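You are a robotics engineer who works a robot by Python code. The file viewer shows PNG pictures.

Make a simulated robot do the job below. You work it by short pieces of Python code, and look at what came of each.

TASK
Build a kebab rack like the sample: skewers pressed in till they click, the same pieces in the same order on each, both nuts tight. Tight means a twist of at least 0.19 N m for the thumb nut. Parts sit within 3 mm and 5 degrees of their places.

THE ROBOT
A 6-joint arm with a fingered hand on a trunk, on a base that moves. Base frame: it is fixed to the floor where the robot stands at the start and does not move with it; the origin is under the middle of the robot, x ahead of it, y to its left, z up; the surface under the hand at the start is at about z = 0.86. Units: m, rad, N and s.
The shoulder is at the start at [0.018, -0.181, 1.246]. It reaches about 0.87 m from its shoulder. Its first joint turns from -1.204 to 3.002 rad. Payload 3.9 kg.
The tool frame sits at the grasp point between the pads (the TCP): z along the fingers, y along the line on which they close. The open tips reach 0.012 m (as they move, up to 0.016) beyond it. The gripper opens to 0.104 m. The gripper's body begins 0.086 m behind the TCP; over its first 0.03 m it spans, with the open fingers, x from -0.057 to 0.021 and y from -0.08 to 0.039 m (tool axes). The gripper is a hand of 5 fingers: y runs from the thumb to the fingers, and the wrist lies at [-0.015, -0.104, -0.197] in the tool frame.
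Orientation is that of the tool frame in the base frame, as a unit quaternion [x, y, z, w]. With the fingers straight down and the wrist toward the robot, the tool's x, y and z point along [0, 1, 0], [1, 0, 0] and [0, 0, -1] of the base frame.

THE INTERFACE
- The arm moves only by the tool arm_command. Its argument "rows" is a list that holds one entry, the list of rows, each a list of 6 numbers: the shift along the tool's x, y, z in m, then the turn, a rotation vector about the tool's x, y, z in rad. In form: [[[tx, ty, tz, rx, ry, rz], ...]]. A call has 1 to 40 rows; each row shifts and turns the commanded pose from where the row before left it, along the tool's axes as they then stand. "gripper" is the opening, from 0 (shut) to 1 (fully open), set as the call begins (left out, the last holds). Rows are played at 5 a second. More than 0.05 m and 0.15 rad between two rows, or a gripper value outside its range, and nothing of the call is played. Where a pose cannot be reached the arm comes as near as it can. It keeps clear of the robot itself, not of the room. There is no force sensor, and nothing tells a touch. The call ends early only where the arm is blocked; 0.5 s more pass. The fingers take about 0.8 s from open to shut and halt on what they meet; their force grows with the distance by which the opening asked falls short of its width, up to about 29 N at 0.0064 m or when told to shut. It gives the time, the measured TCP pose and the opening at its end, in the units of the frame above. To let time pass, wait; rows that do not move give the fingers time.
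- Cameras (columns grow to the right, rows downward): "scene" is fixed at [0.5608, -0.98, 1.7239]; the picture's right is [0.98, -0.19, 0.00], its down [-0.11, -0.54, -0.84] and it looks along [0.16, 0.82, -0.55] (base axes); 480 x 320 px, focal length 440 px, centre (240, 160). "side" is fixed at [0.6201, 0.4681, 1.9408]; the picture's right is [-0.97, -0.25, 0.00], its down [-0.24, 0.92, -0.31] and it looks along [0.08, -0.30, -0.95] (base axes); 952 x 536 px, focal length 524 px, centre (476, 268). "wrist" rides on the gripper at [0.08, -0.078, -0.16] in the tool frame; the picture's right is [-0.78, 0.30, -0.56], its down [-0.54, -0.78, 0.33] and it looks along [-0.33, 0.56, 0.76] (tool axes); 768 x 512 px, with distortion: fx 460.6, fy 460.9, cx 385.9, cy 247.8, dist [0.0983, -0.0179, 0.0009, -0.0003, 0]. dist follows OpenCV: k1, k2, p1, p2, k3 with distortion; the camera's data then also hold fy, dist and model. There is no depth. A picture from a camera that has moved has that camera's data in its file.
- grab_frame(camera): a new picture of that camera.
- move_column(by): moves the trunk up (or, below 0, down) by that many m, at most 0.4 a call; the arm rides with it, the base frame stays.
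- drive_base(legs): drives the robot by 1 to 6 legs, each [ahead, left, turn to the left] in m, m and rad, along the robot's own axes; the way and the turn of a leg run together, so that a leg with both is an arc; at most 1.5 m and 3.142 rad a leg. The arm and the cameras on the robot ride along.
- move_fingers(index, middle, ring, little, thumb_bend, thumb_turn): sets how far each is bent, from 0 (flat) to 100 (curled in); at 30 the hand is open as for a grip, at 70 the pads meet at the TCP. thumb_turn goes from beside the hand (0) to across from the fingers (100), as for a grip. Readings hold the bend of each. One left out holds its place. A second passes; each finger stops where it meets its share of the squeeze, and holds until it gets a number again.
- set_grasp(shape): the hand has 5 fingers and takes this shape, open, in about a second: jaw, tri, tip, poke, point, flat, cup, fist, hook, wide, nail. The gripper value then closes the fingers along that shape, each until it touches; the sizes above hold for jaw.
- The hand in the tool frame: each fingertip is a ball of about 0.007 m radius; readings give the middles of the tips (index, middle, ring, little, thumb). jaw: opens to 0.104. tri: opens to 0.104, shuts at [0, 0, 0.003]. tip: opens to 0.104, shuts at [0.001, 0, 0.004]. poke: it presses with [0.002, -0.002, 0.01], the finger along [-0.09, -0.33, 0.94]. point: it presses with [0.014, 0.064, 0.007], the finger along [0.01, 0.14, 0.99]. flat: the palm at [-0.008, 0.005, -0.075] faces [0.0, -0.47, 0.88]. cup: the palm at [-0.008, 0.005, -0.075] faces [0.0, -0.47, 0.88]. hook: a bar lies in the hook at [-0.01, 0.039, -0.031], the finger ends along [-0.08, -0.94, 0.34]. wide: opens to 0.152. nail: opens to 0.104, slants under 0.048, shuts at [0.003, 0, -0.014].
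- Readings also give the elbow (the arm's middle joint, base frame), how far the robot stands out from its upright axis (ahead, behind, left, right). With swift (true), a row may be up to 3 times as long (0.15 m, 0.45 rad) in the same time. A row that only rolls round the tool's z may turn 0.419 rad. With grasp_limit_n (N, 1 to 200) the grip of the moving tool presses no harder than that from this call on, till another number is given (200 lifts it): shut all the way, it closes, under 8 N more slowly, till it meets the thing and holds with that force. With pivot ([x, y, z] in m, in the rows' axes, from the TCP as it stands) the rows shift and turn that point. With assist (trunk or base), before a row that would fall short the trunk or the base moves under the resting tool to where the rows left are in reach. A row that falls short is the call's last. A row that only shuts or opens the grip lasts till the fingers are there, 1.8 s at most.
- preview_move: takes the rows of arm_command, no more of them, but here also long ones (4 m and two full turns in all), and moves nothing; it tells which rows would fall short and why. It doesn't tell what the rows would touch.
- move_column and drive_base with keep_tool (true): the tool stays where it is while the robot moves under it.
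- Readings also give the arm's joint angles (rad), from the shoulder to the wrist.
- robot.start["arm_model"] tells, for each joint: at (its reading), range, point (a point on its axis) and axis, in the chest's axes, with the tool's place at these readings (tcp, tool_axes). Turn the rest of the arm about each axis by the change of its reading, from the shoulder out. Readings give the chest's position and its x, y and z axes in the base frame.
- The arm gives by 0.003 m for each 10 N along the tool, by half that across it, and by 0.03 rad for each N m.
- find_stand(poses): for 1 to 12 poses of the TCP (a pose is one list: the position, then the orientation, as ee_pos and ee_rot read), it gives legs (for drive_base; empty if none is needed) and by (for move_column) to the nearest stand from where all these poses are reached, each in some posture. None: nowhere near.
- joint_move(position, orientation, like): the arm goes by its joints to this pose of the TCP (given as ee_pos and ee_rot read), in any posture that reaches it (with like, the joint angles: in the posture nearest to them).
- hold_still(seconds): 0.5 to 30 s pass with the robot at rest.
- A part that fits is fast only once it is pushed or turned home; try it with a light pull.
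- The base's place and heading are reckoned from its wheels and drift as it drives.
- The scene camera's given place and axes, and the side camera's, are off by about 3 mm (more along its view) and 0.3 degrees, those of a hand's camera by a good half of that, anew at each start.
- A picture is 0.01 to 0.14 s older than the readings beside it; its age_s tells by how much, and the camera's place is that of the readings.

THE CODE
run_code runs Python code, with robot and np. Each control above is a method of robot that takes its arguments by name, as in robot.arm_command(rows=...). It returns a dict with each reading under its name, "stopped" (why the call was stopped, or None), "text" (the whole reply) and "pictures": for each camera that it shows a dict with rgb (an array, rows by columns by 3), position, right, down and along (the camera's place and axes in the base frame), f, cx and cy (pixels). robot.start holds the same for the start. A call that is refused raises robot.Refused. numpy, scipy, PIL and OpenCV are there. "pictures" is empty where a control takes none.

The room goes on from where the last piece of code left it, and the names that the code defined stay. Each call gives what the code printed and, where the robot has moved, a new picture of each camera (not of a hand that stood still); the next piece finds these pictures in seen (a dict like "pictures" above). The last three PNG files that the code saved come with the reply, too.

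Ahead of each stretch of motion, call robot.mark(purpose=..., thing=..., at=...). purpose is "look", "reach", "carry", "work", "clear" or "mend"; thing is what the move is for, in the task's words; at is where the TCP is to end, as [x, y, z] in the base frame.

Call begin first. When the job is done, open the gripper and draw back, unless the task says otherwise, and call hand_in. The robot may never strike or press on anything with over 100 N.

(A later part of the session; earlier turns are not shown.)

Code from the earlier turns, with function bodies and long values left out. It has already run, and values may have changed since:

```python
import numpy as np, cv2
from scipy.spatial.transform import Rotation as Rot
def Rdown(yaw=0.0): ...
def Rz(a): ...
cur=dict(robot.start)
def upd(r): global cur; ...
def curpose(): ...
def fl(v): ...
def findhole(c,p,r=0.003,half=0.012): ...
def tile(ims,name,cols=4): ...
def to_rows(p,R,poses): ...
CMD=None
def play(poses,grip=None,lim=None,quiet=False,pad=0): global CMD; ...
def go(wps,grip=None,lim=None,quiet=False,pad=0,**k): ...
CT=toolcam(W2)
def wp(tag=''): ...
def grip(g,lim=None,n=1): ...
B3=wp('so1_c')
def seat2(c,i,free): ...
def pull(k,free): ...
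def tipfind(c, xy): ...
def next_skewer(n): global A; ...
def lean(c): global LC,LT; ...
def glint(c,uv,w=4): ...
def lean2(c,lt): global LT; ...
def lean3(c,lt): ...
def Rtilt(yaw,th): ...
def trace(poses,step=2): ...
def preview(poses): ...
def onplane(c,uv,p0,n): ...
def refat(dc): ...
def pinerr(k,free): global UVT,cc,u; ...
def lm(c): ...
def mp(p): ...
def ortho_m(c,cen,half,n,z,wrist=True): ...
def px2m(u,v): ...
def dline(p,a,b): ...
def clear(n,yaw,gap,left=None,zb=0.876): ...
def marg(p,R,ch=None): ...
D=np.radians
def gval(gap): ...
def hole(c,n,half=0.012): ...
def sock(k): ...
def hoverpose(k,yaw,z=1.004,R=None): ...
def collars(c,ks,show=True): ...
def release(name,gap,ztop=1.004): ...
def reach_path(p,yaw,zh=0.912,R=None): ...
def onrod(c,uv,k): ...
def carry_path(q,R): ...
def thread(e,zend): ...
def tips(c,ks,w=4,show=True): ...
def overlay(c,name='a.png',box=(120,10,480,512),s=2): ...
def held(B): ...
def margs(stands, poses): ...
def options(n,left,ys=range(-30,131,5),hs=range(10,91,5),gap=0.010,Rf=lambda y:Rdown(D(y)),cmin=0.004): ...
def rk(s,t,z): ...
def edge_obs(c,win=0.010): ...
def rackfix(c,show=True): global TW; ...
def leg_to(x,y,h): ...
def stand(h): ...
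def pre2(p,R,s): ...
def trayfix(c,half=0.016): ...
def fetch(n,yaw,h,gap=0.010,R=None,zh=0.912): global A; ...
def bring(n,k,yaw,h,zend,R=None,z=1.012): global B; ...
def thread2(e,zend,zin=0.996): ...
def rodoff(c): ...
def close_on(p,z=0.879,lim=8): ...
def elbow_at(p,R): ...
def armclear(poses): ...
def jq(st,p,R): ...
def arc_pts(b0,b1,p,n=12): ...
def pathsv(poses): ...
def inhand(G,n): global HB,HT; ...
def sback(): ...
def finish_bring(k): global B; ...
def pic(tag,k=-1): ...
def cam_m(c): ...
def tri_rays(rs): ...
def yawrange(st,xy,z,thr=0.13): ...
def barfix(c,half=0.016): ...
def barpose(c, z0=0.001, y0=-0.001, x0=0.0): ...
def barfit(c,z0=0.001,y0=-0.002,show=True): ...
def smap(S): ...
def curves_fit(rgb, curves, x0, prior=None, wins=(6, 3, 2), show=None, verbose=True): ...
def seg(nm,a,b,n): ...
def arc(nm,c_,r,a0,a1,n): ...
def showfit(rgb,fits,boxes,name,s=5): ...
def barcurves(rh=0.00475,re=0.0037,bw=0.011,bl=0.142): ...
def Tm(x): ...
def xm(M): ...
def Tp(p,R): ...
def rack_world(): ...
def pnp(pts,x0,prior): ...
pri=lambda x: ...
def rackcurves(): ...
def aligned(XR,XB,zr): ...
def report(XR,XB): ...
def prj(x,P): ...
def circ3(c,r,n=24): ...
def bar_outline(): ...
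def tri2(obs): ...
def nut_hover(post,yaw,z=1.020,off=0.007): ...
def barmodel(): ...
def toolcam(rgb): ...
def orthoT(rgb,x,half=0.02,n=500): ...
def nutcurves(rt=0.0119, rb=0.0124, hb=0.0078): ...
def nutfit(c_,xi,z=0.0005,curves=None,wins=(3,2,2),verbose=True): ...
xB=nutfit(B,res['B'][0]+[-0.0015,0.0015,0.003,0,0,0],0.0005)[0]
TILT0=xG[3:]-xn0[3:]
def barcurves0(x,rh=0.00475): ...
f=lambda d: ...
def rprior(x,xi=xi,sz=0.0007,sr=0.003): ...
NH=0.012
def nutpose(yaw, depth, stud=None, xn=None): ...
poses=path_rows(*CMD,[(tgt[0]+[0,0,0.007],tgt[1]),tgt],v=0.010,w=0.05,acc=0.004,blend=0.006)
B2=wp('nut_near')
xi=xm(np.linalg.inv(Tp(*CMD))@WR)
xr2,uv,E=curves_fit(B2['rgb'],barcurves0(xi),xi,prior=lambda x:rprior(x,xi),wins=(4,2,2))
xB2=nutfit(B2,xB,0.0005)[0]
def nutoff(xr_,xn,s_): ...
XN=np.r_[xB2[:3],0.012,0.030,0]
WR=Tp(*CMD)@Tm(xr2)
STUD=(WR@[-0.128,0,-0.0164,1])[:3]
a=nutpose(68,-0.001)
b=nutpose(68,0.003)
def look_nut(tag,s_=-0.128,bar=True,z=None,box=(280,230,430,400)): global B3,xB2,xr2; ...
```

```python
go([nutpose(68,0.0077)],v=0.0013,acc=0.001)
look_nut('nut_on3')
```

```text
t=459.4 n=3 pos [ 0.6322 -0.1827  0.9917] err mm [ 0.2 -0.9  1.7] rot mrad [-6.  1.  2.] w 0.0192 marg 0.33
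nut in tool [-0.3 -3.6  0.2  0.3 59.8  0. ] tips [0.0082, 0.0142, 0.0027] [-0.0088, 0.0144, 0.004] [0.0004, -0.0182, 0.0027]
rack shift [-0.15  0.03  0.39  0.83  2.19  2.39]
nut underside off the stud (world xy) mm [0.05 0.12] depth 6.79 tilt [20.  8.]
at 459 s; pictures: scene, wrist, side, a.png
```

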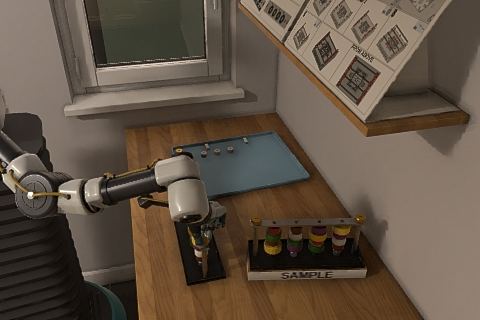

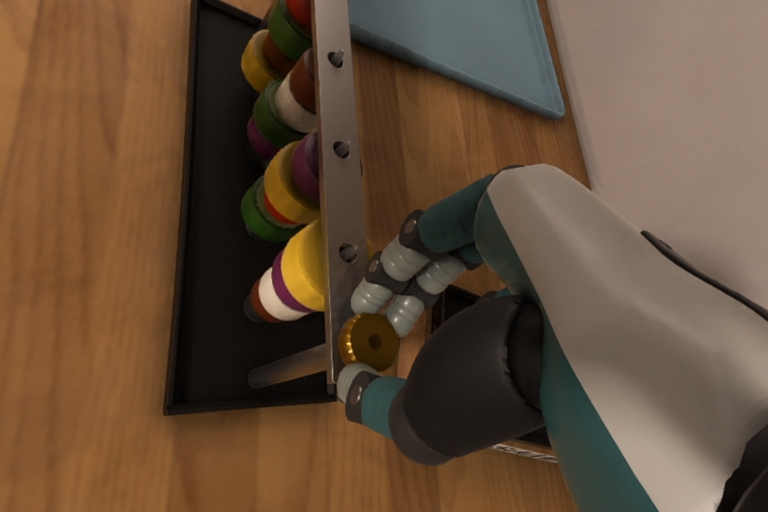

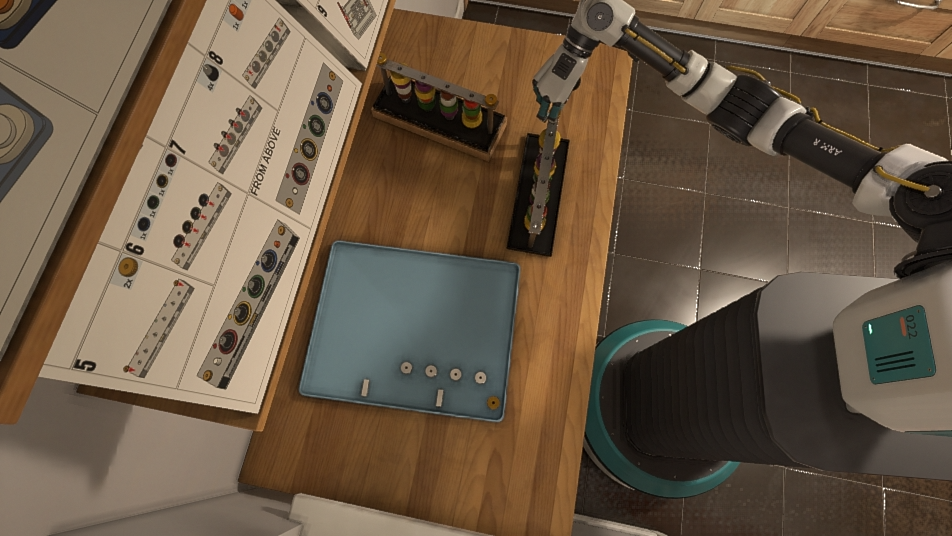

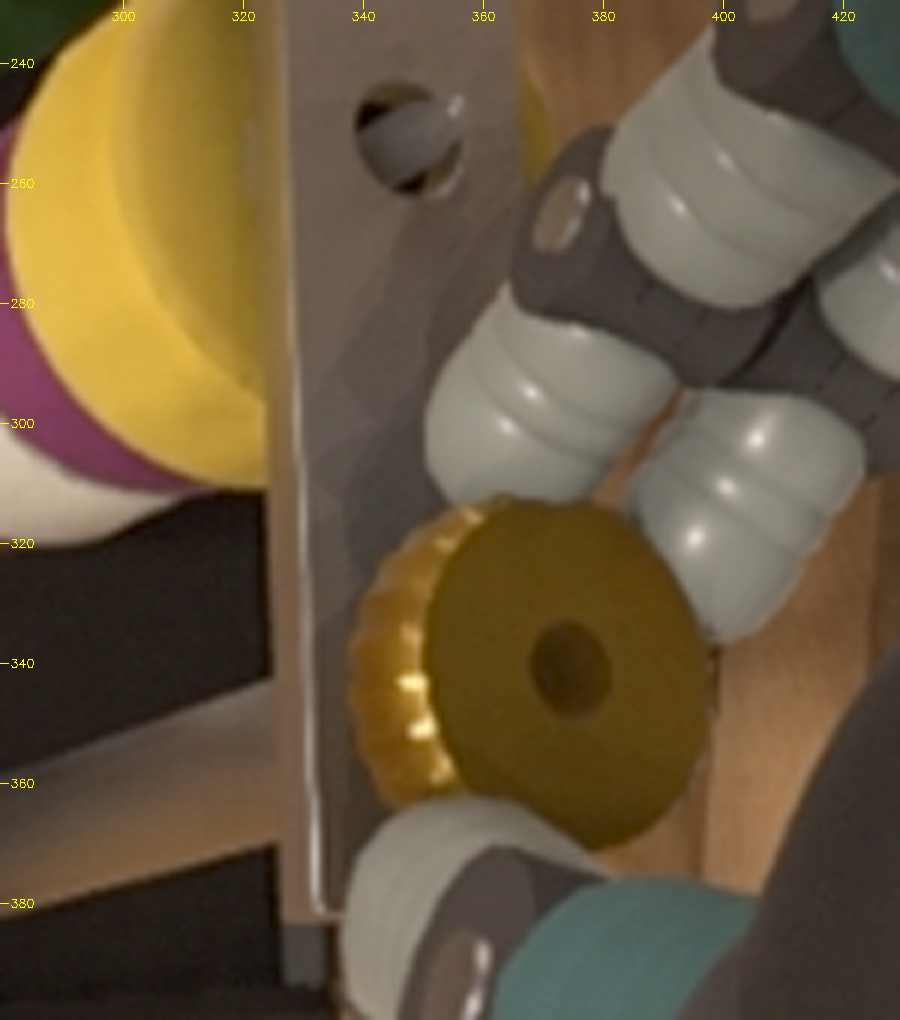

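```python
print(CT['position'])
PT=np.array([-0.0005,-0.0011,0.004])
PV=CMD[0]+CMD[1]@PT; print(PV)
def yawof(R): return np.degrees(np.arctan2(R[1,1],R[0,1]))
def ease(L,v,acc):
    n=1
    while True:
        k=np.arange(n); sp=np.minimum(v,np.minimum(acc*(k+1),acc*(n-k)))
        if sp.sum()>=L: return np.cumsum(sp)/sp.sum()
        n+=1
def turnposes(dyaw,dz=0.,dxy=(0,0),w=0.14,acc=0.05,start=None,pv=None):
    p0,R0=start or CMD; pv=PV if pv is None else pv; out=[]
    for t in ease(abs(D(dyaw)),w,acc):
        Q=Rz(D(dyaw)*t); c_=np.r_[pv[:2],0]
        out.append((c_+Q@(p0-c_)+np.r_[dxy,dz]*t,Q@R0))
    return out
LOG=[]
def logpose(tag):
    c_=wp(tag); LOG.append((tag,CMD,c_)); pe,Re=c_['ee']; raw=c_['raw']; pm=(raw['position']-Re@CT['position']+raw['ee'][0])/2
    print(tag,'yaw',round(yawof(Re),1),'z',round(pm[2],4),'err',np.round((pm-CMD[0])*1000,1),'tips',cur['fingertips'][0],cur['fingertips'][1],cur['fingertips'][4]); return c_
logpose('start')
ps=turnposes(-55,0.0003); robot.mark(purpose='work',thing='thumb nut',at=fl(ps[-1][0])); play(ps)
look_nut('turn1'); logpose('turn1')
```

```text
[ 0.08  -0.078 -0.16 ]
[ 0.6322 -0.183   0.986 ]
start yaw 68.0 z 0.9912 err [ 0.4 -1.2  1.2] tips [0.0082, 0.0142, 0.0027] [-0.0088, 0.0144, 0.004] [0.0004, -0.0182, 0.0027]
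t=461.6 n=9 pos [ 0.6328 -0.1832  0.9903] err mm [-0.2 -1.   0. ] rot mrad [-3.  1. -2.] w 0.0199 marg 0.37
nut in tool [-0.3 -3.7 -1.1  9.6 51.2 -0. ] tips [0.0093, 0.0138, 0.0031] [-0.0089, 0.0152, 0.0038] [-0.0014, -0.0184, 0.002]
rack shift [ 1.92 -0.22  0.18  0.05  1.82  0.9 ]
nut underside off the stud (world xy) mm [-0.64 -0.01] depth 5.37 tilt [-4. 15.]
turn1 yaw 12.8 z 0.9903 err [ 0.3 -1.2  0. ] tips [0.0093, 0.0138, 0.0031] [-0.0089, 0.0152, 0.0038] [-0.0014, -0.0184, 0.002]
at 462 s; pictures: scene, wrist, side, a.png
```

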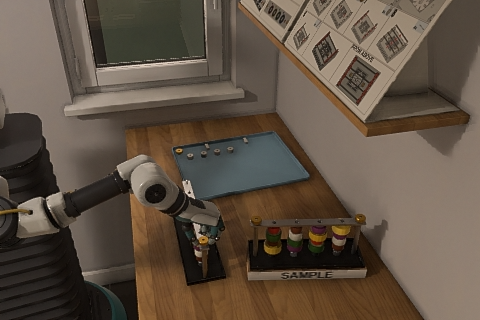

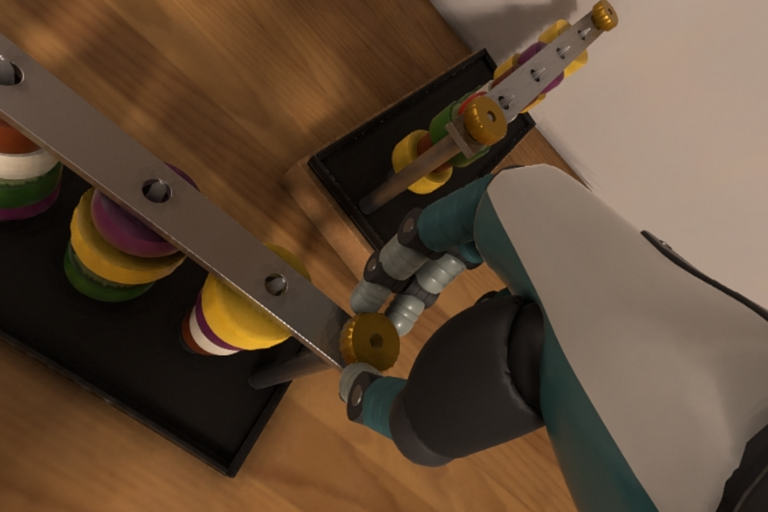

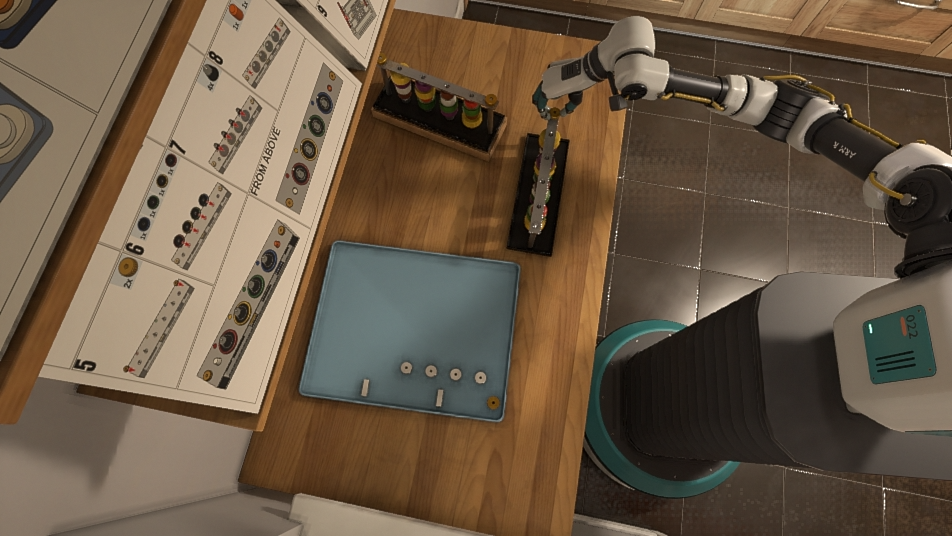

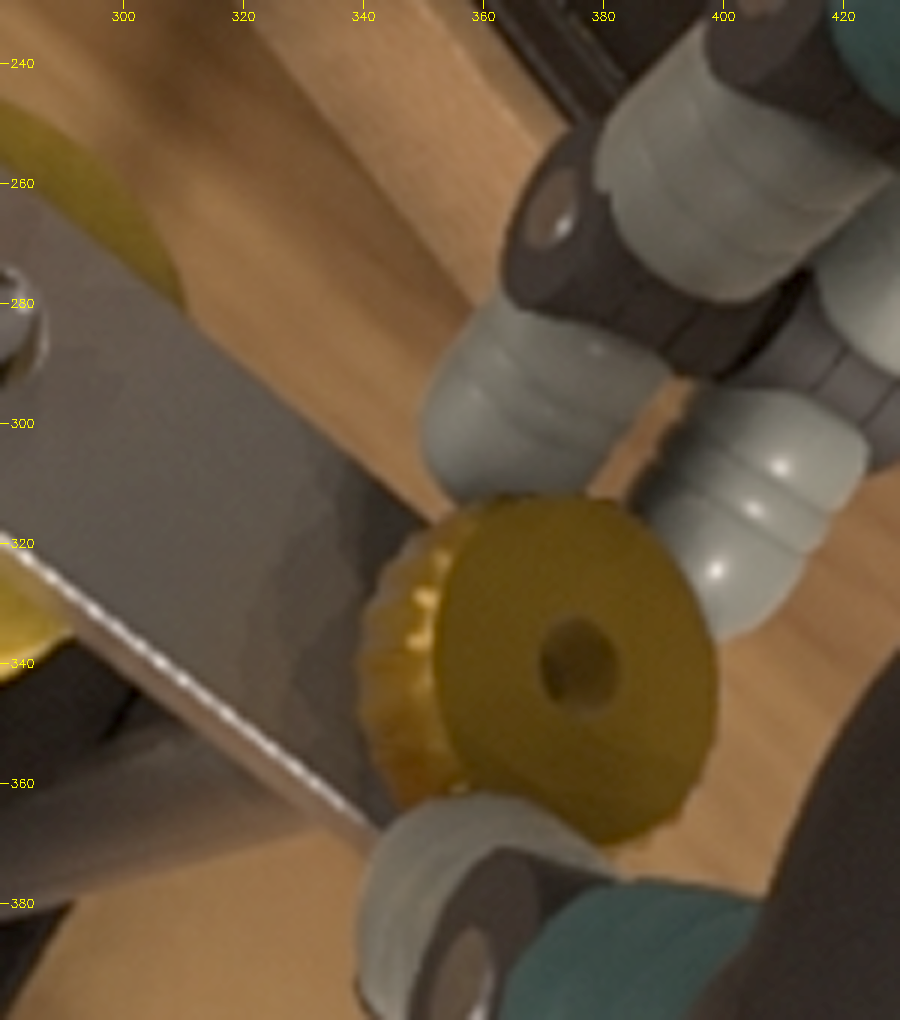

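```python
def holezoom(cs,name='a.png'):
    ims=[]
    for c_ in cs:
        im=cv2.resize(c_['rgb'][325:357,359:391],None,fx=14,fy=14,interpolation=cv2.INTER_CUBIC).astype(float)
        m=im[120:330,120:330].reshape(-1,3); lo,hi=np.percentile(m,1,axis=0),np.percentile(m,99.5,axis=0)
        ims.append(np.clip((im-lo*0.8)/(hi.max()*1.0-lo*0.8)*255,0,255).astype(np.uint8))
    tile(ims,name,3)
holezoom([pic('nut_near'),pic('nut_on'),pic('nut_on2'),pic('nut_on3'),pic('turn1')])
def nutheight(c_,s_=-0.128,cmd=None,curves=None):
    raw=c_['raw']; xi=xm(np.linalg.inv(Tp(*c_['ee']))@WR)
    cf=curves or barcurves0
    xr_,uv,E=curves_fit(c_['rgb'],cf(xi),xi,prior=lambda x:rprior(x,xi,0.0003,0.002),wins=(5,2,2),verbose=False)
    xn,uvn,En=curves_fit(c_['rgb'],nutcurves(0.01197,0.01245)[:3],np.r_[(Tm(xr_)@[s_,0,-0.0225,1])[:3],xr_[3:]*0] if False else xB2,prior=lambda x:np.r_[(x[2]-xB2[2])/0.0001,(x[3:5]-xB2[3:5])/0.02,x[5]*100],wins=(4,2,2),verbose=False)
    Mi=np.linalg.inv(Tm(xr_)); o=(Mi@np.r_[CT['position'],1])[:3]; d=(Mi@np.r_[xn[:3],1])[:3]-o
    t=((np.array([s_,0])-o[:2])@d[:2])/(d[:2]@d[:2]); P=o+d*t
    return round((-P[2]-0.005)*1000,2),round(float(np.cross(d[:2]/np.linalg.norm(d[:2]),P[:2]-[s_,0]))*1000,2)
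for t_ in('nut_on','nut_on2','nut_on3','turn1'): print(t_,nutheight(pic(t_)))
```

```text
nut_on (np.float64(20.6), -0.29)
nut_on2 (np.float64(16.66), 0.24)
nut_on3 (np.float64(16.73), 0.15)
turn1 (np.float64(16.98), 0.42)
at 462 s; pictures: a.png
```

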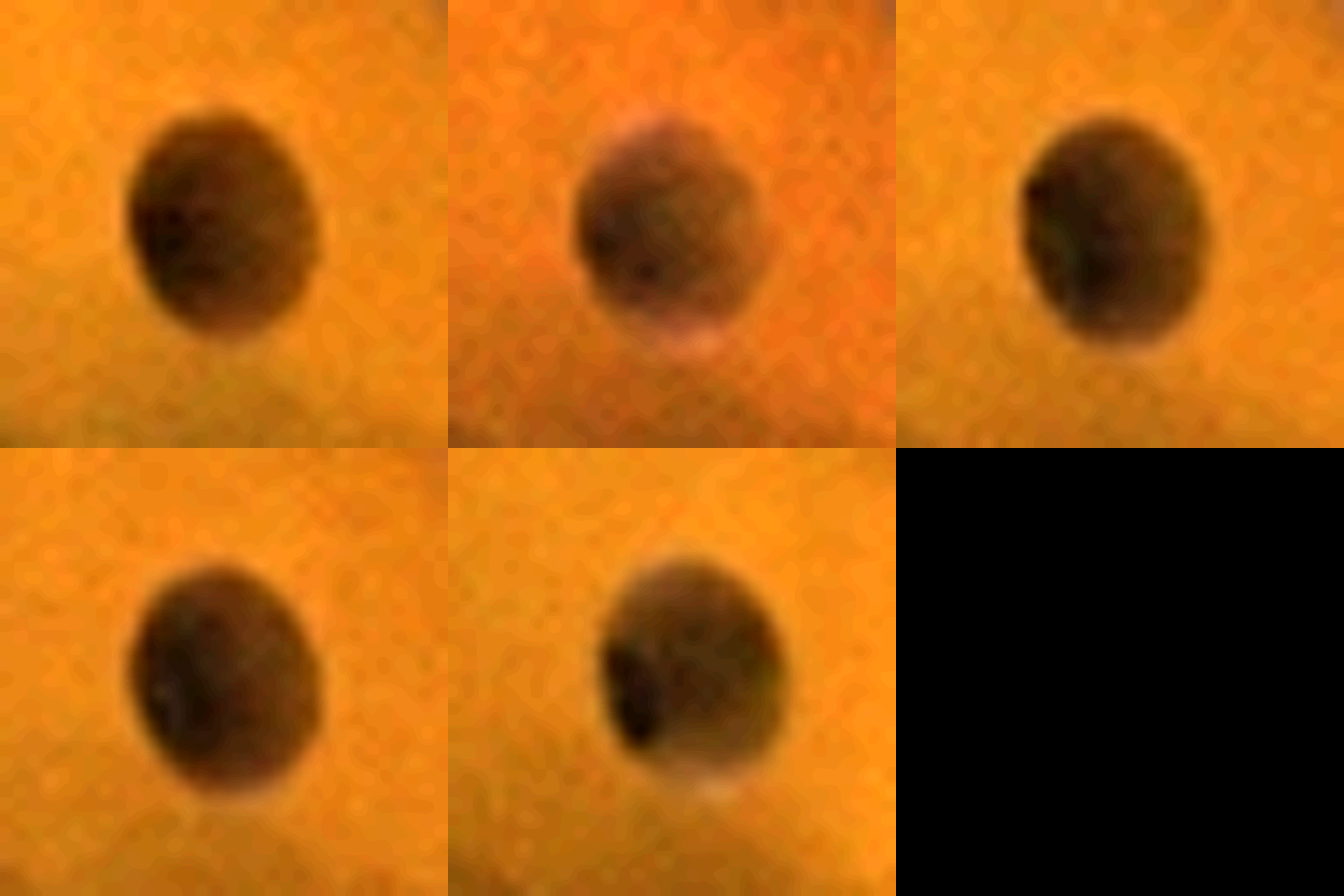

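```python
ps=turnposes(-85,-0.0007); print(pathsv(ps)); robot.mark(purpose='work',thing='thumb nut',at=fl(ps[-1][0])); play(ps,grip=0,lim=14)
c_=logpose('turn2'); holezoom([pic('turn1'),c_],'b.png')
showfit(c_['rgb'],[],[(280,260,450,420)],'a.png',s=6)
```

```text
[0.43, 0.44, 0.46, 0.49, 0.51, 0.54, 0.51, 0.45, 0.4, 0.35, 0.3, 0.27, 0.25]
t=464.4 n=13 pos [ 0.6315 -0.1858  0.9904] err mm [-1.6 -2.   0.8] rot mrad [1. 0. 1.] w 0.0177 marg 0.25
turn2 yaw -72.0 z 0.9903 err [-1.8 -1.9  0.7] tips [0.008, 0.013, 0.0031] [-0.0096, 0.0143, 0.0044] [0.0014, -0.0183, 0.0032]
at 464 s; pictures: scene, wrist, side, b.png, a.png
```

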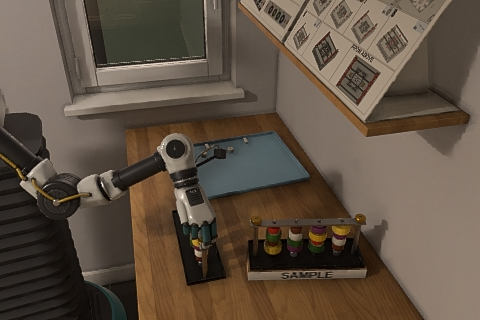

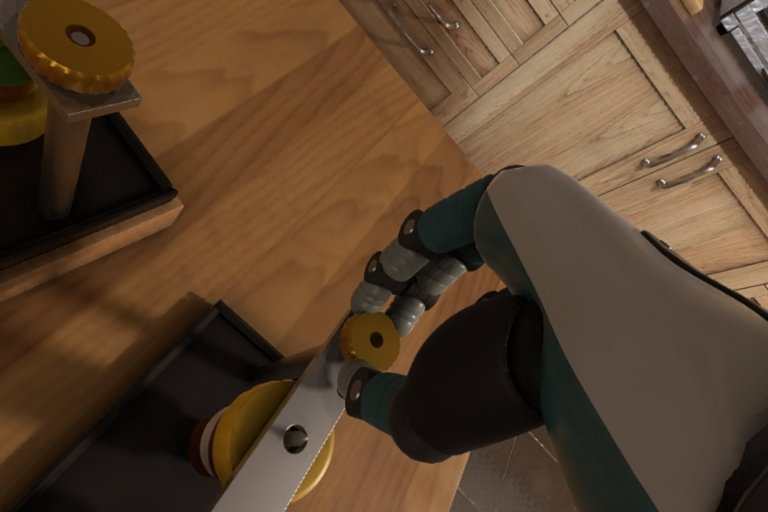

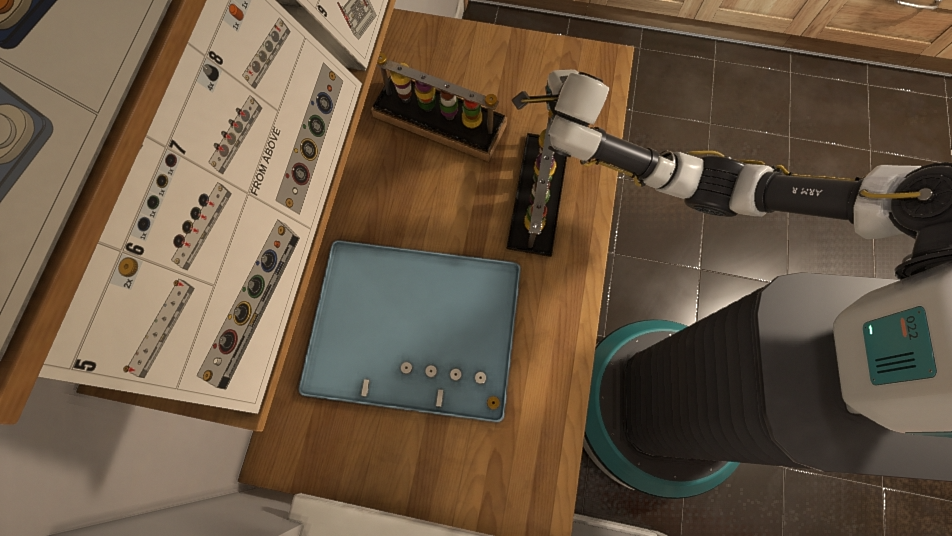

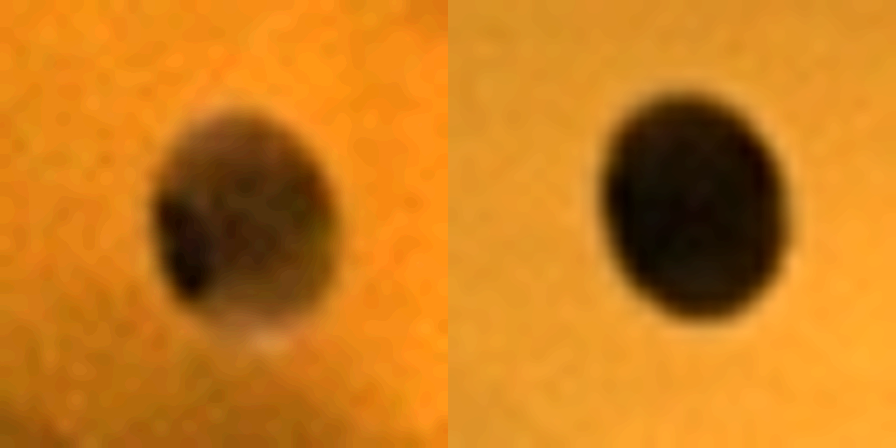

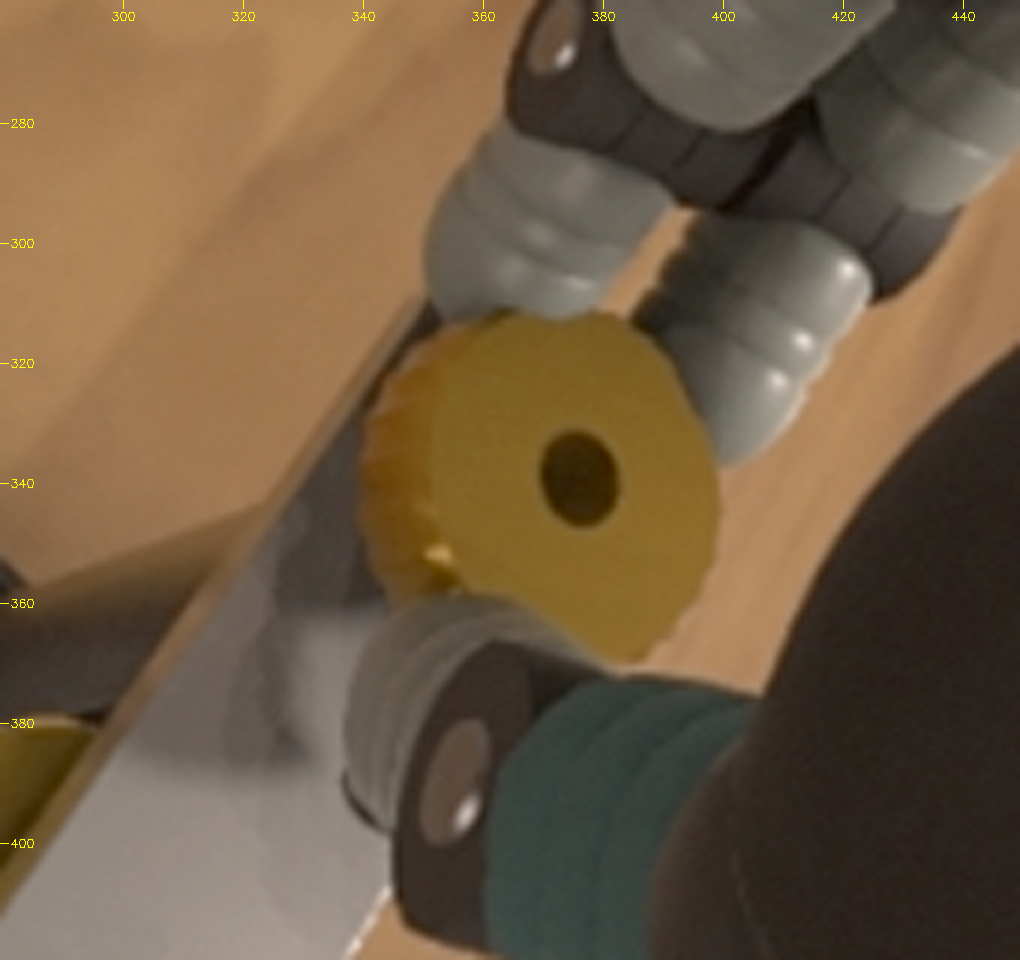

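```python
SA=PV[:2]+[-0.0007,-0.0009]; PT=np.array([0.0003,-0.0015,0.0]); ZN=0.9905
def onnut(yaw,z=None):
    R=Rdown(D(yaw)); p=np.r_[SA,0]-R@PT; p[2]=ZN if z is None else z; return p,R
def between(a,b,w=0.14,acc=0.05):
    # from pose a (any tilt) to pose b, turning about the stud
    dy=D(yawof(b[1])-yawof(a[1])); out=[]; c_=np.r_[SA,0]
    pb=c_+Rz(-dy)@(b[0]-c_); rv=Rot.from_matrix(Rz(-dy)@b[1]@a[1].T).as_rotvec()
    for t in ease(abs(dy),w,acc):
        Q=Rz(dy*t); out.append((c_+Q@(a[0]+(pb-a[0])*t-c_),Q@Rot.from_rotvec(rv*t).as_matrix()@a[1]))
    return out
def holepx(c_):
    pe,Re=c_['ee']; h_,rr,e=findhole(c_,pe+Re@np.array([0,-0.0033,0.0]),0.0033,0.009); return np.round(Re.T@(h_-pe)*1000,2)[:2],round(rr*1000,2)
robot.mark(purpose='work',thing='thumb nut',at=fl(onnut(70)[0]))
grip(gval(0.036)); c1=logpose('open_end'); print(holepx(pic('turn2')),holepx(c1))
play(between(CMD,onnut(70),0.145,0.06)); c2=logpose('open_start'); print(holepx(c2),nutheight(c2))
showfit(c2['rgb'],[],[(280,230,450,420)],'a.png',s=5); holezoom([c1,c2],'b.png')
```

```text
t 466.4 w 0.0357 [56.0, 56.0, 95.0, 96.0, 56.0, 100.0] [0.0093, 0.0248, 0.0036] [-0.009, 0.0252, 0.0037] [0.0, -0.0264, 0.0025] err [ 1.1 -0.5 -0.5]
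open_end yaw -71.9 z 0.9889 err [ 0.6 -1.8 -0.7] tips [0.0093, 0.0248, 0.0036] [-0.009, 0.0252, 0.0037] [0.0, -0.0264, 0.0025]
(array([-0.62, -2.67]), np.float64(3.3)) (array([-2.55, -3.06]), np.float64(3.31))
t=471.3 n=19 pos [ 0.6326 -0.1828  0.99  ] err mm [ 0.3 -0.2 -0.5] rot mrad [-1. -4.  1.] w 0.0357 marg 0.27
open_start yaw 70.0 z 0.9903 err [ 0.5  0.3 -0.2] tips [0.0093, 0.0248, 0.0036] [-0.009, 0.0252, 0.0037] [0.0, -0.0264, 0.0025]
(array([ 0.73, -4.12]), np.float64(3.3)) (np.float64(16.29), 0.34)
at 471 s; pictures: scene, wrist, side, a.png, b.png
```

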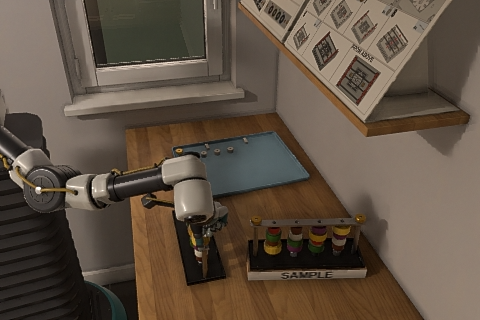

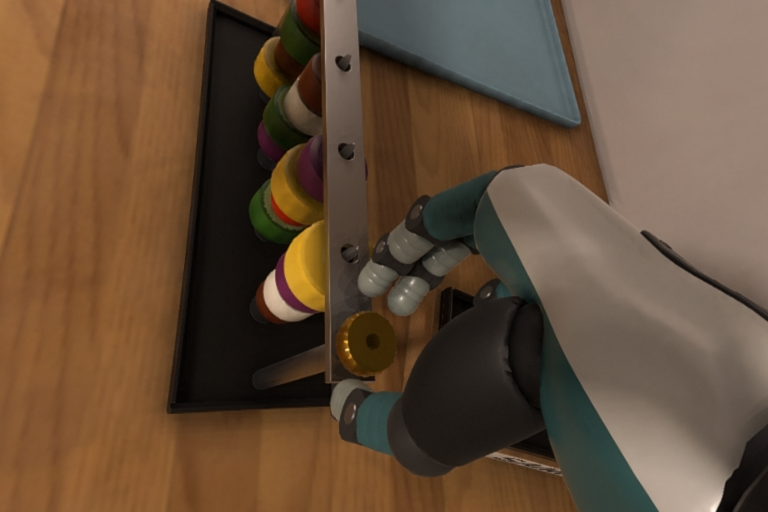

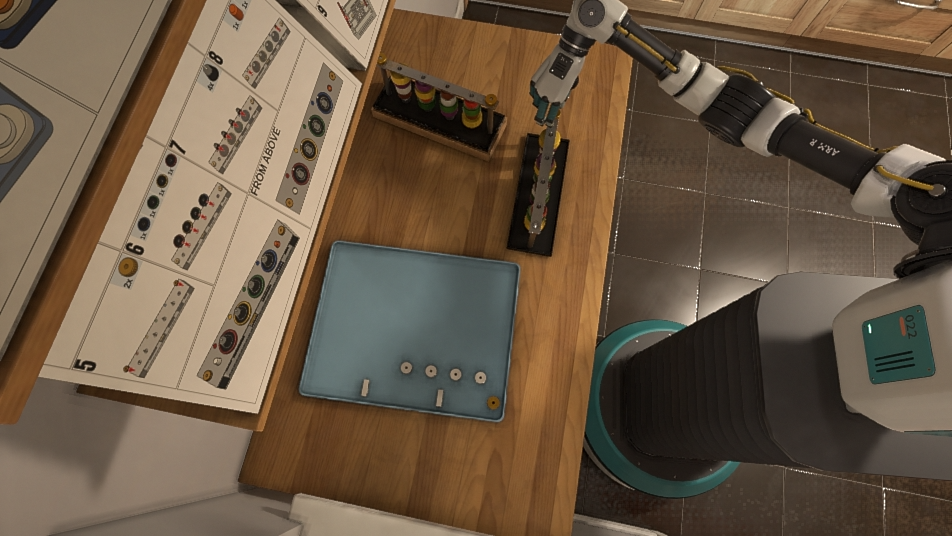

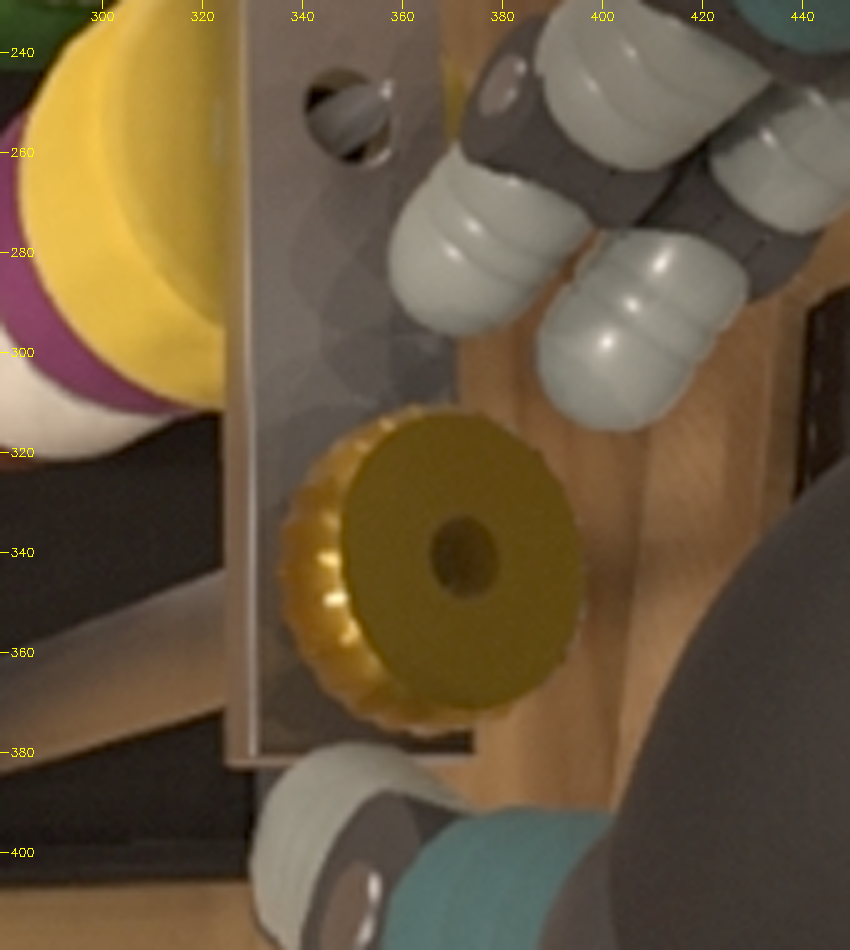

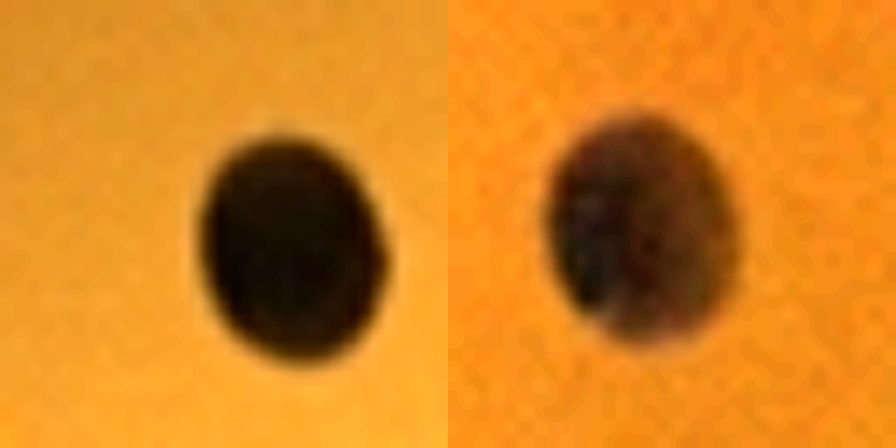

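```python
SA=np.array([0.6313,-0.1837]); PT=np.array([-0.0002,-0.0007,0.0]); TURNED=140.
def stroke(y1,lim=14,w=0.145,acc=0.06,pitch=0.001,quiet=False):
    global ZN,TURNED
    y0=yawof(CMD[1]); dy=y1-y0; z0=ZN; ZN=max(ZN+pitch*dy/360,ZMIN); off=CMD[0]-onnut(y0,z0)[0]; ps=[CMD]
    for t in ease(abs(D(dy)),w,acc):
        p,R=onnut(y0+dy*t,z0+(ZN-z0)*t); ps.append((p+off*max(0,1-abs(dy*t)/15),R))
    robot.mark(purpose='work',thing='thumb nut',at=fl(ps[-1][0])); play(ps,grip=0,lim=lim,quiet=quiet); TURNED-=dy
def back(y1,gap=0.036,w=0.30,acc=0.11):
    global CMD
    dy=D(y1-yawof(CMD[1])); ts=np.diff(np.r_[0,ease(abs(dy),w,acc)])
    rows=[[0.]*6]+[[0,0,0,0,0,float(-dy*t)] for t in ts]; tgt=onnut(y1,CMD[0][2])
    robot.mark(purpose='work',thing='thumb nut',at=fl(tgt[0]))
    r=upd(robot.arm_command(rows=[rows],gripper=gval(gap),pivot=fl(PT))); CMD=tgt
    print('t',r['time_s'],'back',r['stopped'],'err',np.round((curpose()[0]-CMD[0])*1000,1),np.round(Rot.from_matrix(curpose()[1]@CMD[1].T).as_rotvec()*1000))
ZMIN=0.9868
print(fl(PT),pathsv([onnut(y) for y in range(70,-90,-8)]),pathsv([onnut(y) for y in range(70,84,2)]))
stroke(-80); c1=logpose('end'); print(holepx(c1))
back(74); c2=logpose('start'); print(holepx(c2),nutheight(c2),TURNED)
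showfit(c2['rgb'],[],[(280,230,450,420)],'a.png',s=4)
```

```text
[-0.0002, -0.0007, 0.0] [0.27, 0.34, 0.38, 0.4, 0.41, 0.41, 0.42, 0.42, 0.43, 0.45, 0.47, 0.5, 0.53, 0.52, 0.45, 0.39, 0.34, 0.29, 0.24, 0.2] [0.27, 0.25, 0.23, 0.2, 0.19, 0.17, 0.14]
t=476.5 n=21 pos [ 0.6307 -0.1845  0.99  ] err mm [-0.9 -0.1 -0.1] rot mrad [-1. -6. -0.] w 0.0177 marg 0.21
end yaw -80.2 z 0.9895 err [-0.8 -0.9 -0.6] tips [0.0091, 0.014, 0.0043] [-0.0085, 0.0129, 0.0027] [-0.0004, -0.0181, 0.0015]
(array([ 0.31, -3.3 ]), np.float64(3.29))
t 480.2 back None err [-0.  -0.8 -1.5] [-2.  0.  2.]
start yaw 74.1 z 0.9896 err [ 0.3 -0.4 -0.5] tips [0.009, 0.0245, 0.0035] [-0.0085, 0.0252, 0.0043] [0.0001, -0.0261, 0.002]
(array([-0.05, -2.79]), np.float64(3.3)) (np.float64(15.86), 0.26) 290.0
at 480 s; pictures: scene, wrist, side, a.png
```

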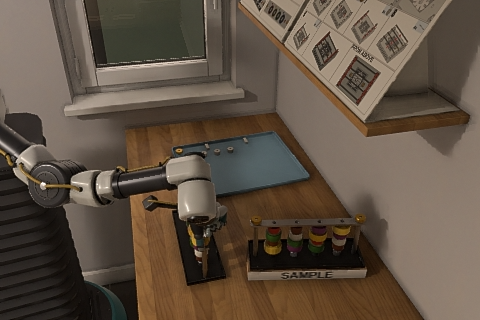

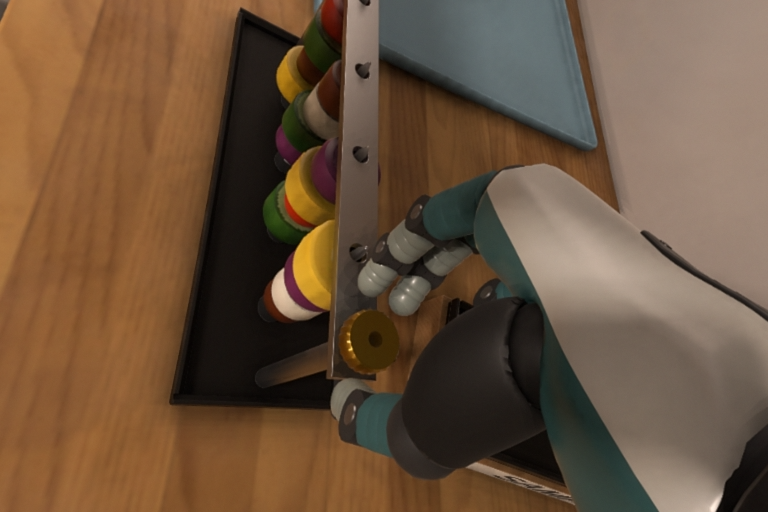

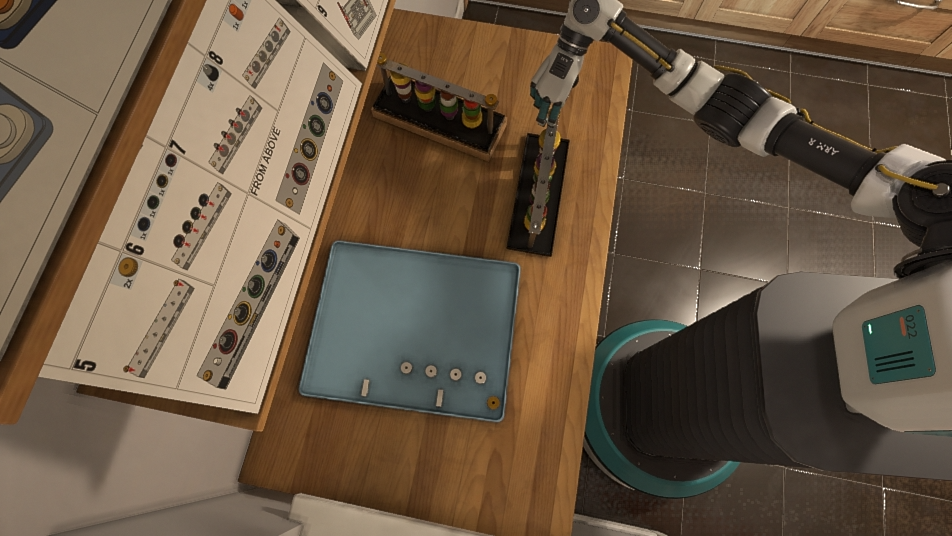

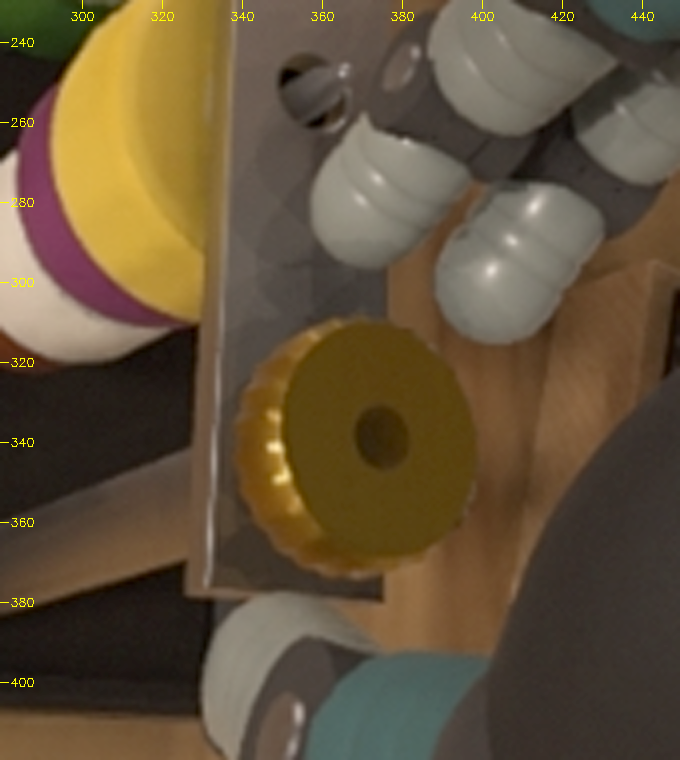

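```python
HS=[15.86]
def cycle(y0=74,y1=-80,lim=14,s_=-0.128,curves=None):
    stroke(y1,lim,quiet=True); c1=wp('end'); f=cur['fingertips']; print('  end',holepx(c1)[0],'x of tips',f[0][0],f[1][0],f[4][0],'err',np.round((curpose()[0]-CMD[0])*1000,1),np.round(Rot.from_matrix(curpose()[1]@CMD[1].T).as_rotvec()*1000))
    back(y0); c2=wp('start'); h=nutheight(c2,s_,curves=curves); print('  start',holepx(c2)[0],'height',h,'turned',round(TURNED),'ZN',round(ZN,4)); HS.append(h[0]); return c2
for i in range(4):
    c2=cycle()
    if HS[-2]-HS[-1]<0.1: print('no progress'); break
holezoom([c2],'b.png')
```

```text
end [ 0.41 -3.72] x of tips 0.0089 -0.0085 0.0004 err [-0.2 -1.5  0.4] [-4. -2.  2.]
t 489.5 back None err [ 0.5 -0.5  0.4] [-6.  3.  5.]
  start [ 0.39 -2.97] height (np.float64(15.44), 0.24) turned 444 ZN 0.9897
  end [ 1.34 -2.96] x of tips 0.0098 -0.0095 -0.0001 err [-0.6 -0.8 -0.1] [ 2. -2.  2.]
t 498.7 back None err [-0.9 -1.   0.4] [-2.  2.  8.]
  start [-0.11 -3.21] height (np.float64(15.07), 0.23) turned 598 ZN 0.9892
  end [ 0.52 -2.81] x of tips 0.01 -0.0088 0.0005 err [-1.1 -0.   1. ] [ 0. -2.  4.]
t 508.2 back None err [-0.5  0.3  0.5] [-3.  5.  8.]
  start [-0.31 -2.95] height (np.float64(14.63), 0.24) turned 752 ZN 0.9888
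  end [-0.22 -3.55] x of tips 0.009 -0.0096 0.0003 err [ 0.9 -0.6  1.8] [-2. -4.  4.]
t 517.4 back None err [-2.1 -1.2  3.1] [ 3.  4. 14.]
  start [ 0.1  -4.01] height (np.float64(13.81), 0.22) turned 906 ZN 0.9884
at 517 s; pictures: scene, wrist, side, b.png
```

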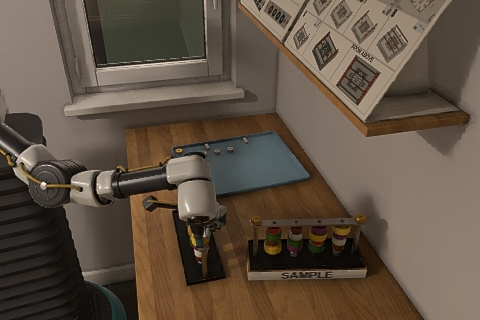

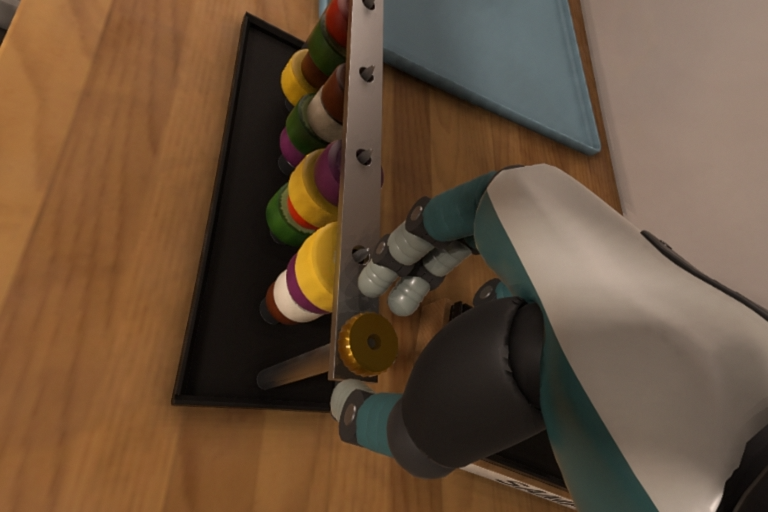

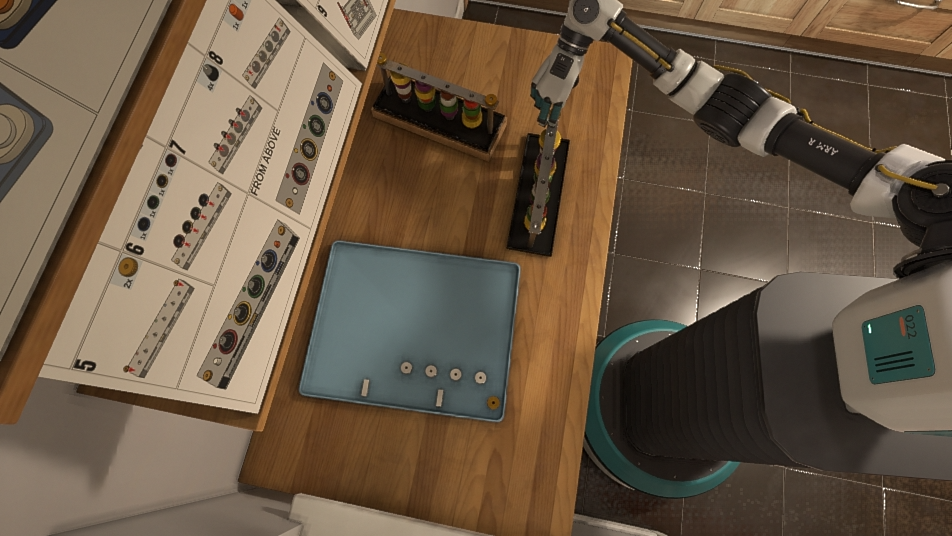

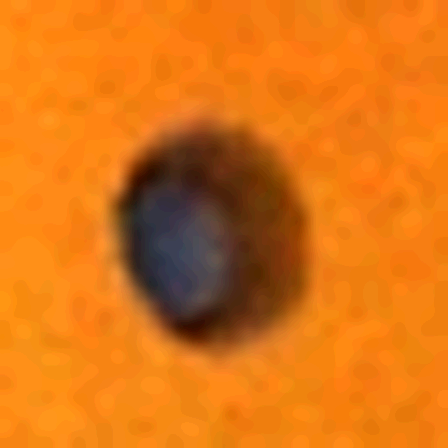

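```python
def measured(c_):
    raw=c_['raw']; Re=c_['ee'][1]; return (raw['position']-Re@CT['position']+raw['ee'][0])/2,Re
print(measured(c2)[0]-CMD[0],c2['raw']['ee'][0]-CMD[0],cur['chest'] if 'chest' in cur else [k for k in cur])
DRIFT=[np.zeros(3),np.zeros(3)]
def back(y1,gap=0.036,w=0.30,acc=0.11):
    # fast pure rolls, then two ordinary rows that also take out the drift measured at the last start
    global CMD
    y0=yawof(CMD[1]); dy=D(y1-y0); tail=[0.145,0.08]; L=dy-sum(tail)
    n=int(np.ceil((L-0.33)/w)); sp=np.r_[0.11,0.22,np.full(n,w)]; sp*=L/sp.sum()
    rows=[[0.]*6]+[[0,0,0,0,0,float(-a)] for a in sp]
    R=Rz(L)@CMD[1]; p=CMD[0]+CMD[1]@PT-R@PT; p=p+DRIFT[0]; R=Rot.from_rotvec(DRIFT[1]).as_matrix()@R
    tgt=onnut(y1,CMD[0][2]); mid=onnut(y1-np.degrees(tail[1]),CMD[0][2]); mid=(mid[0]+DRIFT[0]*0.35,Rot.from_rotvec(DRIFT[1]*0.35).as_matrix()@mid[1])
    rows+=to_rows(p+R@PT,R,[(q+Q@PT,Q) for q,Q in(mid,tgt)])
    robot.mark(purpose='work',thing='thumb nut',at=fl(tgt[0]))
    r=upd(robot.arm_command(rows=[rows],gripper=gval(gap),pivot=fl(PT))); CMD=tgt; DRIFT[0]=np.zeros(3); DRIFT[1]=np.zeros(3)
    if r['stopped']: print('STOPPED',r['stopped'])
def cycle(y0=74,y1=-80,lim=14,s_=-0.128,curves=None):
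    stroke(y1,lim,quiet=True); c1=wp('end'); f=cur['fingertips']; m=measured(c1); print('end',holepx(c1)[0],'x of tips',f[0][0],f[1][0],f[4][0],'err',np.round((m[0]-CMD[0])*1000,1),np.round(Rot.from_matrix(m[1]@CMD[1].T).as_rotvec()*1000))
    back(y0); c2=wp('start'); h=nutheight(c2,s_,curves=curves); m=measured(c2); e=m[0]-CMD[0]; er=Rot.from_matrix(m[1]@CMD[1].T).as_rotvec()
    DRIFT[0]=0.6*e; DRIFT[1]=0.5*er*[1,1,0]
    print('  start',holepx(c2)[0],'height',h,'turned',round(TURNED),'ZN',round(ZN,4),'err',np.round(e*1000,1),np.round(er*1000),'t',cur['time_s']); HS.append(h[0]); return c2,e
CMD=measured(c2); ZN=0.9880
robot.mark(purpose='work',thing='thumb nut',at=fl(onnut(74)[0])); go([onnut(74)],grip=gval(0.032),v=0.003,acc=0.002)
c_=logpose('start'); print(holepx(c_),nutheight(c_))
c2,e=cycle()
```

```text
[-0.0012 -0.0008  0.0033] [-0.0021 -0.0012  0.0031] ['stopped', 'text', 'time_s', 'ee_pos', 'ee_rot', 'gripper_width', 'shape', 'bend', 'fingertips', 'joint angles', 'elbow', "joints allow a turn about the tool's z of", 'trunk travel left (down, up)', 'robot x, y, heading', 'stands out', 'chest position', 'chest axes', 'pictures']
t=518.3 n=2 pos [ 0.6326 -0.1834  0.9866] err mm [ 1.3 -0.4 -1.4] rot mrad [-0. -2.  0.] w 0.0298 marg 0.22
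start yaw 74.0 z 0.9869 err [ 0.8 -0.4 -1.1] tips [0.0087, 0.0223, 0.0039] [-0.0083, 0.0235, 0.0037] [0.0001, -0.0224, 0.003]
(array([ 0.15, -3.  ]), np.float64(3.35)) (np.float64(13.73), 0.24)
end [ 0.64 -2.32] x of tips 0.0078 -0.009 0.0002 err [-2.5 -0.9 -1.3] [-3. -9. -5.]
  start [-0.94 -3.47] height (np.float64(13.28), 0.15) turned 1060 ZN 0.9876 err [-0.3  1.1 -1.2] [ 1. -1. -0.] t 527.8
at 528 s; pictures: scene, wrist, side
```

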